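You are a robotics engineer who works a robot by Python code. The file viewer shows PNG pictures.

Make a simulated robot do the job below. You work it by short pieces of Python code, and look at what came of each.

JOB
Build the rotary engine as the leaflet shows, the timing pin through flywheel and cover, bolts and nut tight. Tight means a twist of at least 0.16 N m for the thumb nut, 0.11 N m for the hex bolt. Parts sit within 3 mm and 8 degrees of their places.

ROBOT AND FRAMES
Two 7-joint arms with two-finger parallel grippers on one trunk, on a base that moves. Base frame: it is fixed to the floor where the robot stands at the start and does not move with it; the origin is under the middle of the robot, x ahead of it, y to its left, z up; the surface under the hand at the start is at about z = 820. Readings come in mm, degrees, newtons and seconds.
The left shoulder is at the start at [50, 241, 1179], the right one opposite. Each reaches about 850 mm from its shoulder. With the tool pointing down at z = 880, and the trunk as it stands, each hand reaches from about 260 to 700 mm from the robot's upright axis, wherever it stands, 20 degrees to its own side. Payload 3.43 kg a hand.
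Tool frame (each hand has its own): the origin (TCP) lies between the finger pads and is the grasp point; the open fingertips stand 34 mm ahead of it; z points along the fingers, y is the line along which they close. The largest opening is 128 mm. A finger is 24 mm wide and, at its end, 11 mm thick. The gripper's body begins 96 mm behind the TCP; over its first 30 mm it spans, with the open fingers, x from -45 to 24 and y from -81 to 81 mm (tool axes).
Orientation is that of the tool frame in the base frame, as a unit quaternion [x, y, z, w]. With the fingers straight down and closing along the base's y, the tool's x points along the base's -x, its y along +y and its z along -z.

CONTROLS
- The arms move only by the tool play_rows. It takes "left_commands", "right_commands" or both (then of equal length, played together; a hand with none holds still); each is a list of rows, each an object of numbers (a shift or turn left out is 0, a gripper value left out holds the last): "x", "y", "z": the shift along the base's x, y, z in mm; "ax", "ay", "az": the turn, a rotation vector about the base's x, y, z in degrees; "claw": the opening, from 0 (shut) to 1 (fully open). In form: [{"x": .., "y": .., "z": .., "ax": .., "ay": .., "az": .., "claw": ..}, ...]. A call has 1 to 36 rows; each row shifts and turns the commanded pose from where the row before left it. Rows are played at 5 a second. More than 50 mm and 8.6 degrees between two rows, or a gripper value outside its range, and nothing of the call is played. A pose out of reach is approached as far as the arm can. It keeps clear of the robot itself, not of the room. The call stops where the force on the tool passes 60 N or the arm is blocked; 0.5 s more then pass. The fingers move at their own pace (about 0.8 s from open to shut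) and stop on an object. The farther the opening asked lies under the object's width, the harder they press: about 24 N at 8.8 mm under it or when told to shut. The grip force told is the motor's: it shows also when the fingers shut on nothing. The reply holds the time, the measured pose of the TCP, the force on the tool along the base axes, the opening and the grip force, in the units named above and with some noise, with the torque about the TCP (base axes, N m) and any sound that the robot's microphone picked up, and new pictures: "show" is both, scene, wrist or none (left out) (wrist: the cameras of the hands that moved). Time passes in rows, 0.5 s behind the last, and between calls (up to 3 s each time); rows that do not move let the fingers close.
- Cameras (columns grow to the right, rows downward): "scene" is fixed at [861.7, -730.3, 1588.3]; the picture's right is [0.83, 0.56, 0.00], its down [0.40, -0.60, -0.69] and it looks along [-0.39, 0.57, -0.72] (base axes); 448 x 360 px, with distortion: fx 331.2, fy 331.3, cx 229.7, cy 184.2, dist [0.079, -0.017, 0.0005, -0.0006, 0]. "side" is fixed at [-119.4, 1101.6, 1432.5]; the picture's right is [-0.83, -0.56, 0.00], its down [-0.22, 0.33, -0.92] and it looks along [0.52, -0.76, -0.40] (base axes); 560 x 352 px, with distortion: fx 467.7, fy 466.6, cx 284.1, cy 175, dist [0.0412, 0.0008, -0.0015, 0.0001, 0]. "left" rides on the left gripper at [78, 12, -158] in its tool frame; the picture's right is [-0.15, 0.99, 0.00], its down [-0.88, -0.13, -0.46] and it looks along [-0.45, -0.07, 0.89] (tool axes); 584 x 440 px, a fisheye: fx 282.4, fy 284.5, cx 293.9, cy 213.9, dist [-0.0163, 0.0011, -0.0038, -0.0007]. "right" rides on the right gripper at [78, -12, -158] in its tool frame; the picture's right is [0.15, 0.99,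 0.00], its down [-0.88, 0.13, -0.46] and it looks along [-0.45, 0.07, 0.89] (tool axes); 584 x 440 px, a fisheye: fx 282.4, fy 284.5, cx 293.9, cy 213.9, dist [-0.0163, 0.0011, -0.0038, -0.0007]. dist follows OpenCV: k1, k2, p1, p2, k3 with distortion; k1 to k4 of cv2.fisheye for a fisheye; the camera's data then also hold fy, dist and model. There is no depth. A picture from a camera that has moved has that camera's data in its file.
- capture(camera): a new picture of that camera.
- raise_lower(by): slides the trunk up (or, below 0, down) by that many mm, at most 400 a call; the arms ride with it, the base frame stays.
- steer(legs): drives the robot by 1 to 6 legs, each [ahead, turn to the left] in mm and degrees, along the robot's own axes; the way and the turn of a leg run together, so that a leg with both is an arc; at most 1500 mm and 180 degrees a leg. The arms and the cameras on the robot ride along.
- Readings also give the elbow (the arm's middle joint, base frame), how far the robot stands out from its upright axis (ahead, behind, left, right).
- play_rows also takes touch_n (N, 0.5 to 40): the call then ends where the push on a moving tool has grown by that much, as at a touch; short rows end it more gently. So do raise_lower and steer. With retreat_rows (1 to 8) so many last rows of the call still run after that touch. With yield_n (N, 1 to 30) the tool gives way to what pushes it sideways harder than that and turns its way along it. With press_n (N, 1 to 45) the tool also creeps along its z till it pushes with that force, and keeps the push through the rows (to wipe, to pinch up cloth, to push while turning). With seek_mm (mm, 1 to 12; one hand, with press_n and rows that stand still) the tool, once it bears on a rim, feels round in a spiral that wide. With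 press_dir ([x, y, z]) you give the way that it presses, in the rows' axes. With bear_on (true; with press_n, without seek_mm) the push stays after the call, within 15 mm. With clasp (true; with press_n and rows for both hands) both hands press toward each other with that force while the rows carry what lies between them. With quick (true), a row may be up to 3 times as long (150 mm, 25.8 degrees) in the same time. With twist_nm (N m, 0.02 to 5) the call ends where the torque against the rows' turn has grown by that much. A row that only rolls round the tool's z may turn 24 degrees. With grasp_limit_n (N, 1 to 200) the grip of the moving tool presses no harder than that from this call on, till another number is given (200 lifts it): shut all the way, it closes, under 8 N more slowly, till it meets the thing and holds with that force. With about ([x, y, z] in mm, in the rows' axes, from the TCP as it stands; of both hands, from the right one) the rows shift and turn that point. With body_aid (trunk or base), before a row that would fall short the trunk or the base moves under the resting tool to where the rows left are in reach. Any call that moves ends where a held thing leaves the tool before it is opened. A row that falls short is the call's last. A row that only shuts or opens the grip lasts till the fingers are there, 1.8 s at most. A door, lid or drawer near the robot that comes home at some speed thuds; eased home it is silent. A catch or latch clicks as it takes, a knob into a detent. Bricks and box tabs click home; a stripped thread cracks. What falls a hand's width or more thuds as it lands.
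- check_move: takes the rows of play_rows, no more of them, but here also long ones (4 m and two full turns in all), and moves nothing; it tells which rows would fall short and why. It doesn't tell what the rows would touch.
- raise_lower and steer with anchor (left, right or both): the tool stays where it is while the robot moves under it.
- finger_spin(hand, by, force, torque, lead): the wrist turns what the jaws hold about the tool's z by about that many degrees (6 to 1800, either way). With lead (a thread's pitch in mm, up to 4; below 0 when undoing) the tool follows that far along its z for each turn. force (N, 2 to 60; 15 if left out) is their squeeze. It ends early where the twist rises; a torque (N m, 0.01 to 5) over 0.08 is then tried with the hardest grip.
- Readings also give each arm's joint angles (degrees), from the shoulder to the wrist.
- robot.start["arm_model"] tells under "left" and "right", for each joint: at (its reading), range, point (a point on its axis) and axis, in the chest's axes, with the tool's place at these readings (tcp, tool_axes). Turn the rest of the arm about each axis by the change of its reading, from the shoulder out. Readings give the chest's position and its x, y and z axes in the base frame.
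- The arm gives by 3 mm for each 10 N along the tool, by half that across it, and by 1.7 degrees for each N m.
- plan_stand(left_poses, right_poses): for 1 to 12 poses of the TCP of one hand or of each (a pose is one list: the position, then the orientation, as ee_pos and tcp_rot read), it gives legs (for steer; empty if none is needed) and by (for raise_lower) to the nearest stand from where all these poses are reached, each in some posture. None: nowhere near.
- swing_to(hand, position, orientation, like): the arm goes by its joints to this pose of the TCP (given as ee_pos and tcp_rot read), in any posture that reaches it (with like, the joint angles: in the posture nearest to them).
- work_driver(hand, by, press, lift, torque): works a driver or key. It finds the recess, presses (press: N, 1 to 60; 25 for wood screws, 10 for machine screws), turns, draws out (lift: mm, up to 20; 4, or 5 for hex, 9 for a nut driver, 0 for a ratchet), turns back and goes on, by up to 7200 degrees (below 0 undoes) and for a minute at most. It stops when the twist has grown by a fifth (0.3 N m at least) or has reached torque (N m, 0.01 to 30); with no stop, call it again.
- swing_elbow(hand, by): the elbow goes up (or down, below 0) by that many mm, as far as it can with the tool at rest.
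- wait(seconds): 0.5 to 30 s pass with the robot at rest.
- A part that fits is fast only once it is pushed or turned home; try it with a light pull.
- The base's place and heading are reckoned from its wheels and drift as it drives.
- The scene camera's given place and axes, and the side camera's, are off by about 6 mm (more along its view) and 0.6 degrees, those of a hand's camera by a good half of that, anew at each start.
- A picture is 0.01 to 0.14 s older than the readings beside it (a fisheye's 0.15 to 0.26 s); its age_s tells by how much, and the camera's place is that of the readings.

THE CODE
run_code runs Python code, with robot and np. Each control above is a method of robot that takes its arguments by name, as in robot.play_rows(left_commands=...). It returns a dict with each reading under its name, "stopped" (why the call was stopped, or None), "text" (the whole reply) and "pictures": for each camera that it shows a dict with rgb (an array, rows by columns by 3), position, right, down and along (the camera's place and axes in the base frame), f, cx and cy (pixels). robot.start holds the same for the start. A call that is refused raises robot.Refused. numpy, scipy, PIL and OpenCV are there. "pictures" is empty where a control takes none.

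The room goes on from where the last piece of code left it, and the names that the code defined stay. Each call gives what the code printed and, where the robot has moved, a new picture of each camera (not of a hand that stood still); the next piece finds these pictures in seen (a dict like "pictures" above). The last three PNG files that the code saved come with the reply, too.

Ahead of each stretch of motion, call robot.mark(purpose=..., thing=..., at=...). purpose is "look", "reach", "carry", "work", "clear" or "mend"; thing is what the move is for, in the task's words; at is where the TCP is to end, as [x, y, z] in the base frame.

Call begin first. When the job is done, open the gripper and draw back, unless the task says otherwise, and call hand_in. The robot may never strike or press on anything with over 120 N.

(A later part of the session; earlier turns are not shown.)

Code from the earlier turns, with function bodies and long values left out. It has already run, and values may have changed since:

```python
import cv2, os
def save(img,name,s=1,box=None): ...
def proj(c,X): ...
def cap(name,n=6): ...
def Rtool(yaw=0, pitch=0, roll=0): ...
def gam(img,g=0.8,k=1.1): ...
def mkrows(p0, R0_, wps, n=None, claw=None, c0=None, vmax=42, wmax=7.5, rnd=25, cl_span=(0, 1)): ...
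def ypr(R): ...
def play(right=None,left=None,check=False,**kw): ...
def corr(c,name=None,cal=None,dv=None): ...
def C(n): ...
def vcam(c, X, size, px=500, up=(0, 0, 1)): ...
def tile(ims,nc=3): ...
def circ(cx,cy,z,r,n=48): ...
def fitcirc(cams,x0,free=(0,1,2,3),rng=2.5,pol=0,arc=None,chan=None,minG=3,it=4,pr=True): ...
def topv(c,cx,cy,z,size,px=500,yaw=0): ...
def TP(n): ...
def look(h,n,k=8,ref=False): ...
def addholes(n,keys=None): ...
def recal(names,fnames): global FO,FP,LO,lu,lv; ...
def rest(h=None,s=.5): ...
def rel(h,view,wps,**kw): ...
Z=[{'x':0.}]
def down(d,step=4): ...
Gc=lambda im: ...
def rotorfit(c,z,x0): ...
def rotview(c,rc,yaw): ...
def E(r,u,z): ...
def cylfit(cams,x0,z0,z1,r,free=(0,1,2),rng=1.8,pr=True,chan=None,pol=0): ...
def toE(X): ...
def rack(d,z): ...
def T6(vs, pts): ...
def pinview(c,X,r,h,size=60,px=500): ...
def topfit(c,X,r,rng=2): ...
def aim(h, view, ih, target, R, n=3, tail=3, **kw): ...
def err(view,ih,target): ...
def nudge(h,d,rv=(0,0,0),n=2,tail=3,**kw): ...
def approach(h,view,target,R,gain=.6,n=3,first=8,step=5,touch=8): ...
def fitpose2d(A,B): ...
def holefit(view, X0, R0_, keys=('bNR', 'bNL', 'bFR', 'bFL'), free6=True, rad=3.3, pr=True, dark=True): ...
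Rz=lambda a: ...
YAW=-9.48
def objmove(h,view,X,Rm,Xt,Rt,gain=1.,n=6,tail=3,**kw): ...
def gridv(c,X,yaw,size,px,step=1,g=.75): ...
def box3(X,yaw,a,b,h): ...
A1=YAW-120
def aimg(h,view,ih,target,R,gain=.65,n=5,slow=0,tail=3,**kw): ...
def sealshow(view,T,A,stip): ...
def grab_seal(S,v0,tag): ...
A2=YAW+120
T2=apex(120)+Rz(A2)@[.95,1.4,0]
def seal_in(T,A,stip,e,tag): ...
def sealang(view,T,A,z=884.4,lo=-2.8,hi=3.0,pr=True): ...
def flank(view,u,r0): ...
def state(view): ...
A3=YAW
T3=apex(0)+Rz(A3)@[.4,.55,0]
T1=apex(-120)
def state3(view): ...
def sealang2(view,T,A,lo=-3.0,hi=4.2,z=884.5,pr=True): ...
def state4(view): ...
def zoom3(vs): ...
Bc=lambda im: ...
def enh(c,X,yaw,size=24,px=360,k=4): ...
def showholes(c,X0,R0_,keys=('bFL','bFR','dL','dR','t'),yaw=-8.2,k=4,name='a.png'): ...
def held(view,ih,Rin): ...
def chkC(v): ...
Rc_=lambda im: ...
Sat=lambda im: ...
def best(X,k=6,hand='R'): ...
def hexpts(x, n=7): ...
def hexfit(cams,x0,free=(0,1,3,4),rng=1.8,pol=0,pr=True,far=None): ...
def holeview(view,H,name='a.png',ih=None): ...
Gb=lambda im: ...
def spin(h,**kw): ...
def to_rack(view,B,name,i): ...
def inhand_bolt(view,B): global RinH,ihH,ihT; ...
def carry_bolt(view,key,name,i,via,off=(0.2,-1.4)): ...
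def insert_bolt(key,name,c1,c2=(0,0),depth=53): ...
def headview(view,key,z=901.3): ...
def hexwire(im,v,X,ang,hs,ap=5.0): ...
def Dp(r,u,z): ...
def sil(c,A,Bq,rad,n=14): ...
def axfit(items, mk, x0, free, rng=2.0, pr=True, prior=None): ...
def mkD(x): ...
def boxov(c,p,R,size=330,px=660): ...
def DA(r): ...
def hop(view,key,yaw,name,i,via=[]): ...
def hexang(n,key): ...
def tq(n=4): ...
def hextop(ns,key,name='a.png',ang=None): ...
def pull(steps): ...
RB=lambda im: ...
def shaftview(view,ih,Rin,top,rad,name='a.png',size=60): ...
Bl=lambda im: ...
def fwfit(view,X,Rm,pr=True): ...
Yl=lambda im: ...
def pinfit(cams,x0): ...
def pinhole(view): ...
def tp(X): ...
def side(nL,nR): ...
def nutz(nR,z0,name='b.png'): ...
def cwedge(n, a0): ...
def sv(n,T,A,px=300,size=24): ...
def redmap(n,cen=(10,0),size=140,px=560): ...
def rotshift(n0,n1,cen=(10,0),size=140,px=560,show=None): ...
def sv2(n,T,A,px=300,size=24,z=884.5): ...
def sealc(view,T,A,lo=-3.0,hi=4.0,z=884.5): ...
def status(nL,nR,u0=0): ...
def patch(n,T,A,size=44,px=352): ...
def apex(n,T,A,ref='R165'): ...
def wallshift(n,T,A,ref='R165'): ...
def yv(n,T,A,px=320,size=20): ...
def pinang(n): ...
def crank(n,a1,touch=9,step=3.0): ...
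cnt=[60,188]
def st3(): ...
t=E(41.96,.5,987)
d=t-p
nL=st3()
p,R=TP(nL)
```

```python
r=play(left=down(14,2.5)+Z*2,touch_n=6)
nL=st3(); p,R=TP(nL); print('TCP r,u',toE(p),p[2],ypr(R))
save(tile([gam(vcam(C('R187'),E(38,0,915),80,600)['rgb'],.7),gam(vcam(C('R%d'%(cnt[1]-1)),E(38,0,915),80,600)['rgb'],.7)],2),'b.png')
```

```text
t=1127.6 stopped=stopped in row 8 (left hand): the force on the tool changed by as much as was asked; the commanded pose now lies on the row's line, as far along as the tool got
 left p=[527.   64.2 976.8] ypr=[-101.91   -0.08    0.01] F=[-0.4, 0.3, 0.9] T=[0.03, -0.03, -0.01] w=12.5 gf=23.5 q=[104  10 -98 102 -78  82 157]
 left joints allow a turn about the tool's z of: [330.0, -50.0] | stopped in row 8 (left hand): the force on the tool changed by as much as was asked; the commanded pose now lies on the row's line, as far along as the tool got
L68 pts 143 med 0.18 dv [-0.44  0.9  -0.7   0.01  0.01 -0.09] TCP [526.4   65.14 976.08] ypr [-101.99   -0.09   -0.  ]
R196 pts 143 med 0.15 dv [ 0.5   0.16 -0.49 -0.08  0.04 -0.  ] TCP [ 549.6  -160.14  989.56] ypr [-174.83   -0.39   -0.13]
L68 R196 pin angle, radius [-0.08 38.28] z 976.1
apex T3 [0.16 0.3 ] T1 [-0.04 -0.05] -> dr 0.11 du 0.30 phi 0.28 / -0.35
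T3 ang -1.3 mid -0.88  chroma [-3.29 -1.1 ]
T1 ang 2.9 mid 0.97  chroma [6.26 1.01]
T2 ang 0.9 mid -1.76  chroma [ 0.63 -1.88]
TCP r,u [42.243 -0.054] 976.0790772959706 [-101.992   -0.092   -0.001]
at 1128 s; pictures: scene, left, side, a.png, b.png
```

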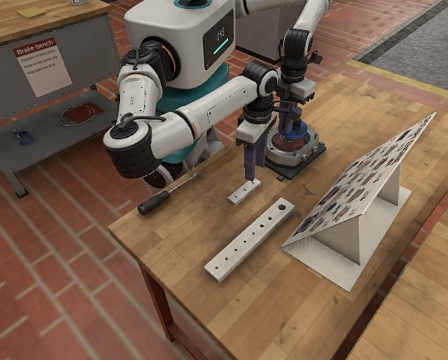

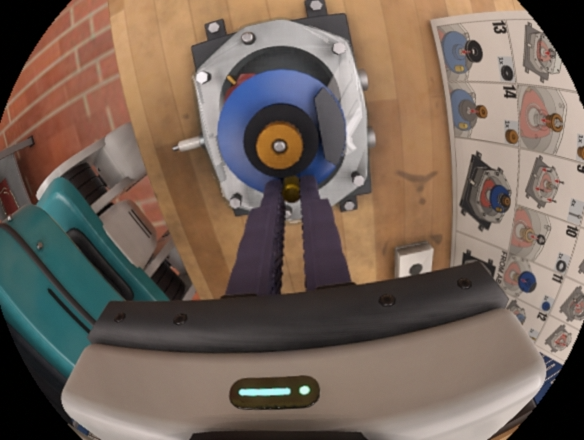

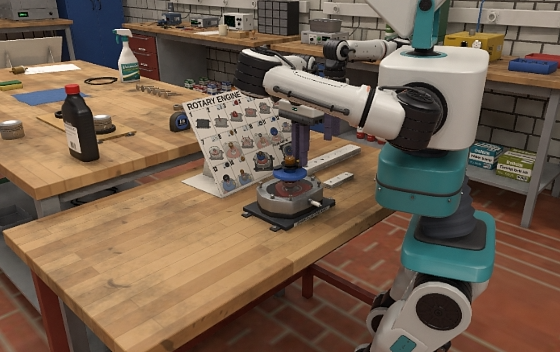

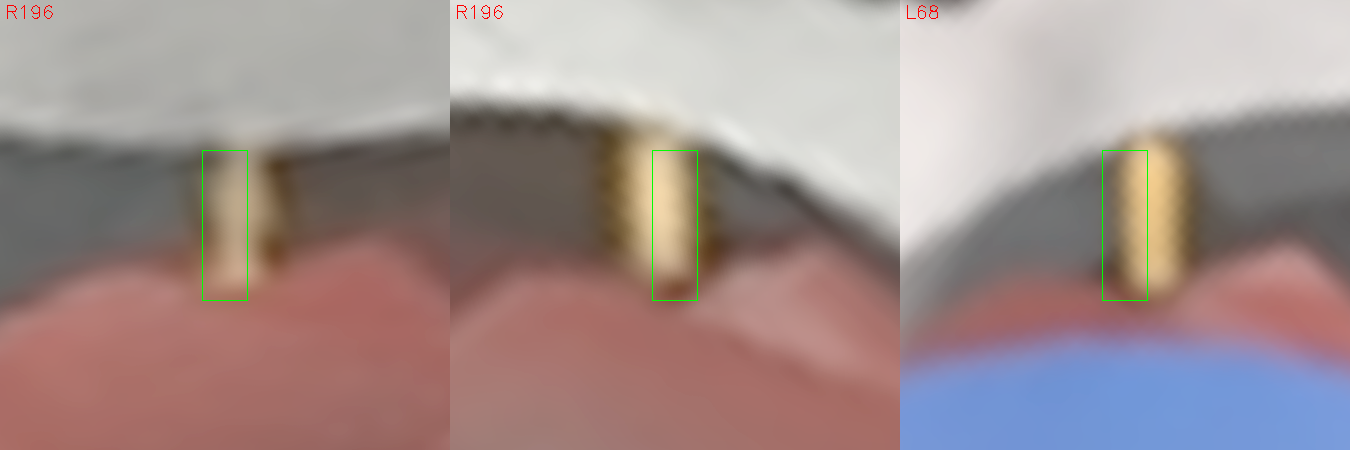

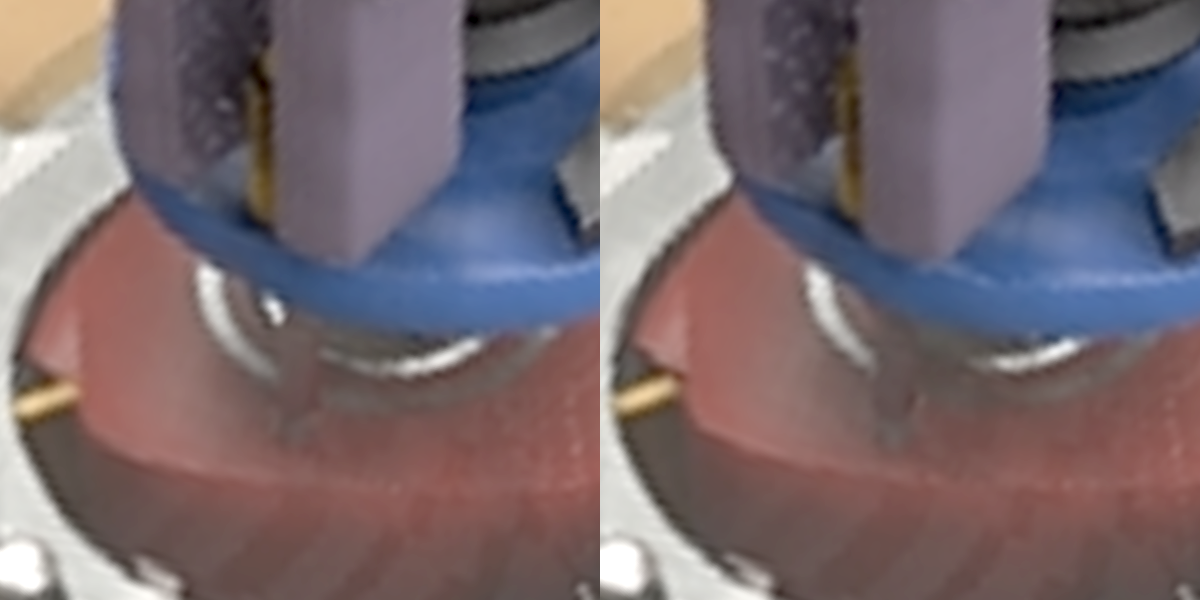

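```python
end=np.array([p[0]-5,p[1]+150,1085.])
robot.mark(purpose='clear',thing='timing pin',at=[float(v) for v in end])
rows=[dict(claw=30/128)]+mkrows(p,R,[(p+[0,0,75],R),(end,Rtool(245))],rnd=16,claw=60,c0=30,cl_span=(.35,.9),vmax=30)
r=play(left=rows+Z*3,check=True)
c=look('left','L69',k=12); c2=look('right','R197',k=12)
x=fitcirc([c,c2],[*E(38,0,954.6),6.9],free=(0,1,2),chan=Yl,rng=3); print('pin top',toE(x).round(2),x[2])
for nm,n,T,A in (('T3','R197',T3,A3),('T1','R197',T1,A1),('T2','L69',T2,A2)):
    print(nm,np.round(sealang2(n,T,A,pr=False)[:2],2),sealc(n,T,A))
rotshift('R164','R197')
save(tile([gam(vcam(C('R164'),E(10,0,915),190,700)['rgb'],.7),gam(vcam(c2,E(10,0,915),190,700)['rgb'],.7)],2),'a.png')
save(gam(vcam(c,E(0,0,915),210,800)['rgb'],.7),'b.png')
```

```text
t=1130.7 stopped=None
 left p=[ 521.8  215.5 1082.5] ypr=[-114.88   -0.1    -0.07] F=[-0.5, 0.0, 0.2] T=[0.0, -0.03, 0.03] w=60.5 gf=0.1 q=[111  35 -88 108 -69  98 128]
 left joints allow a turn about the tool's z of: [300.0, -70.0]
L69 pts 267 med 0.14 dv [ 0.49 -0.14  0.09 -0.13 -0.06  0.03] TCP [ 522.5   214.97 1082.66] ypr [-114.84   -0.01    0.05]
R197 pts 139 med 0.15 dv [ 0.39  0.08 -0.16 -0.06  0.05 -0.01] TCP [ 549.58 -160.17  989.89] ypr [-174.84   -0.39   -0.15]
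circle [530.54  61.32 961.12   6.9 ] n 61 med 0.14
pin top [45.33  4.66] 961.1177545612175
T3 [-1.72 -0.72] [-3.63 -1.  ]
T1 [-0.11  0.97] [3.92 1.  ]
T2 [ 5.73 -2.03] [ 2.27 -2.01]
R164 -> R197 dr -0.44 du 0.21 ccw -0.01 8148
at 1131 s; pictures: scene, left, side, a.png, b.png
```

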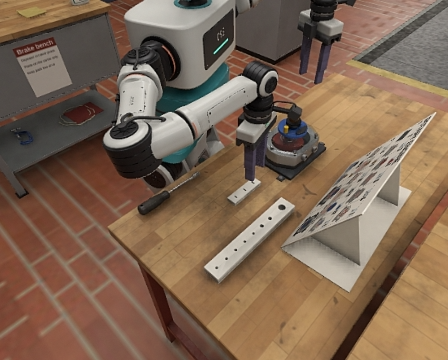

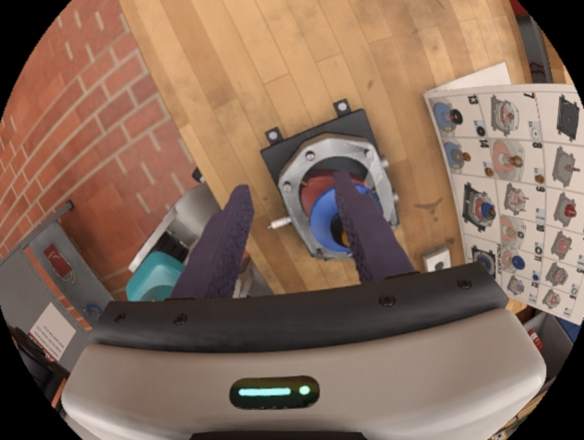

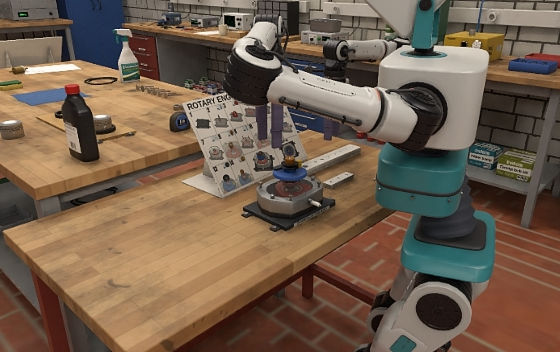

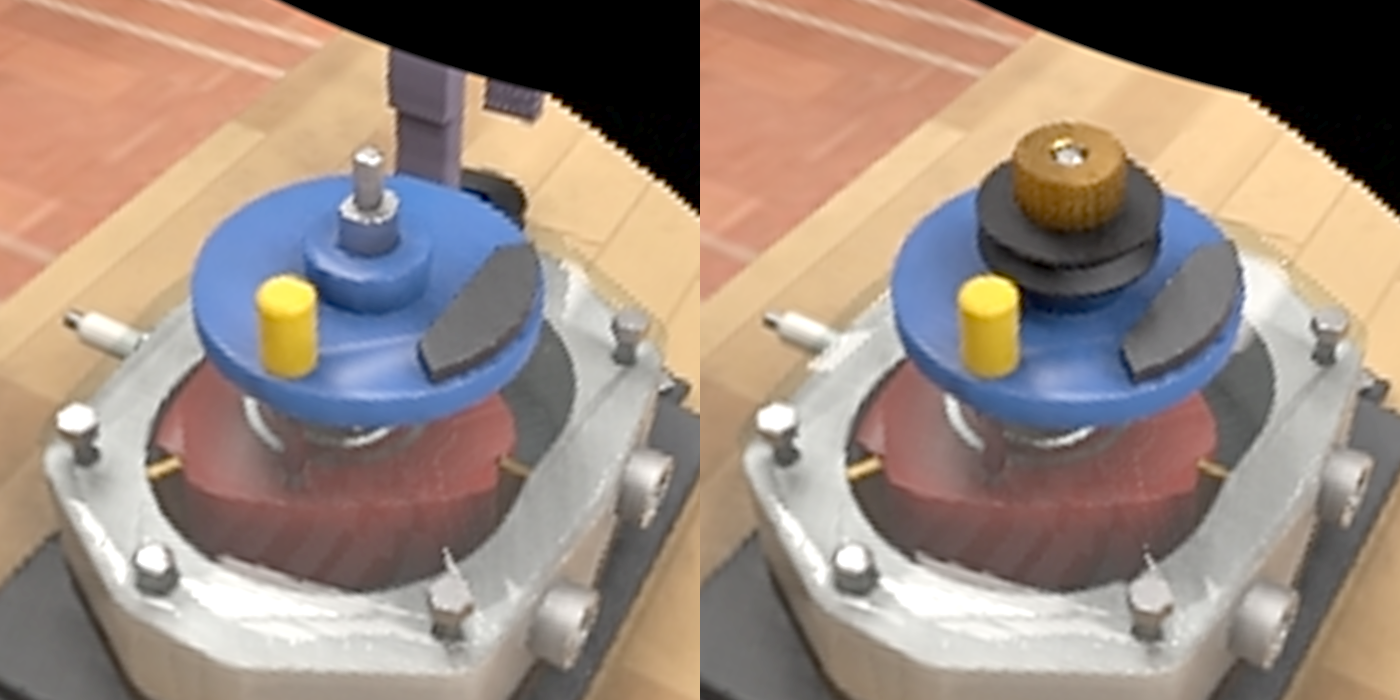

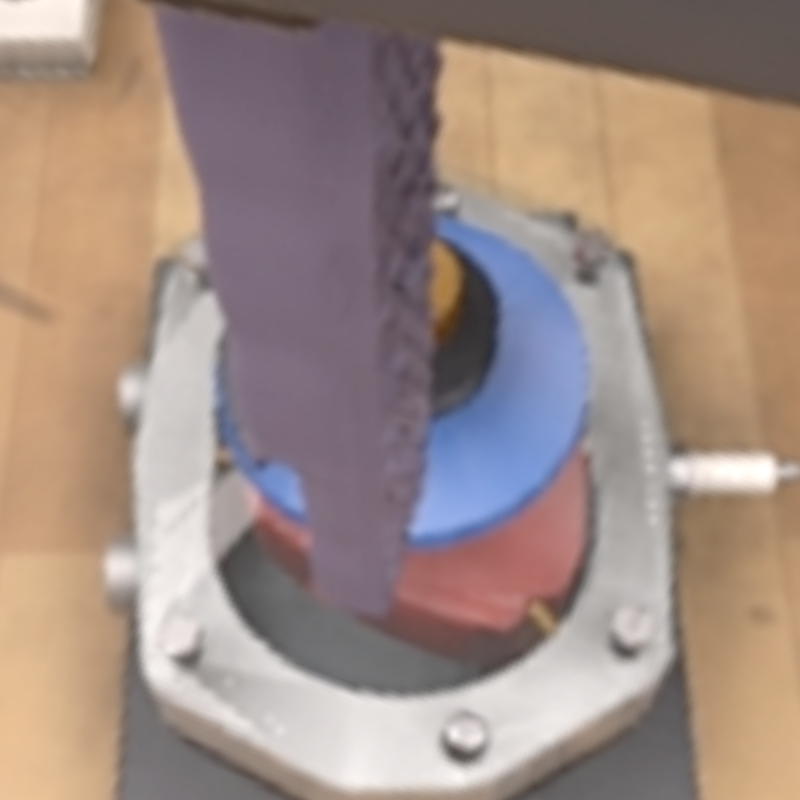

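```python
for n in ('R164','R197'):
    x=fitcirc([C(n)],[*E(38,0,954.6),6.9],free=(0,1),chan=Yl,rng=3,pr=False); print(n,'pin top',toE(x).round(2))
s=corr(cap('side')); v=vcam(s,E(0,0,930),170,600); im=gam(v['rgb'],.8).copy()
ims=[im,cv2.resize(sv('L69',T2,A2,450,30),(600,600))]
v=vcam(C('R197'),E(10,0,955),90,600); im=gam(v['rgb'],.7).copy()
for XX in (circ(*E(0,-.3,958.3),13.5),circ(*E(0,-.3,972.5),13.5),circ(*E(38,0,934.2),6.9),circ(*E(38,0,954.6),6.9)):
    for u in proj(v,XX): cv2.circle(im,(int(round(u[0])),int(round(u[1]))),1,(0,255,0),-1)
save(tile(ims+[im],3),'a.png')
```

```text
R164 pin top [39.08 -0.25]
R197 pin top [38.55  0.12]
at 1131 s; pictures: a.png
```

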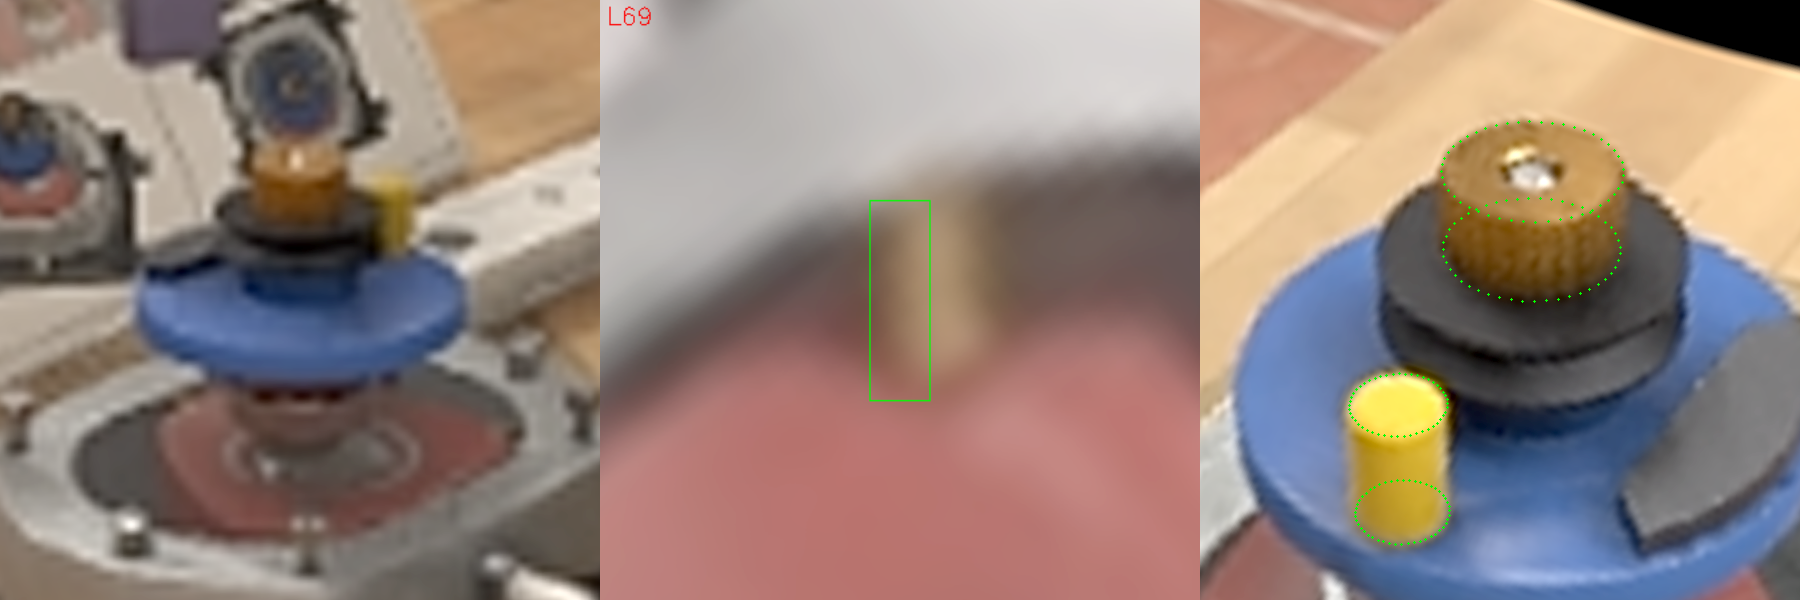

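Request:
hand_in()

```text
Handed in.
```

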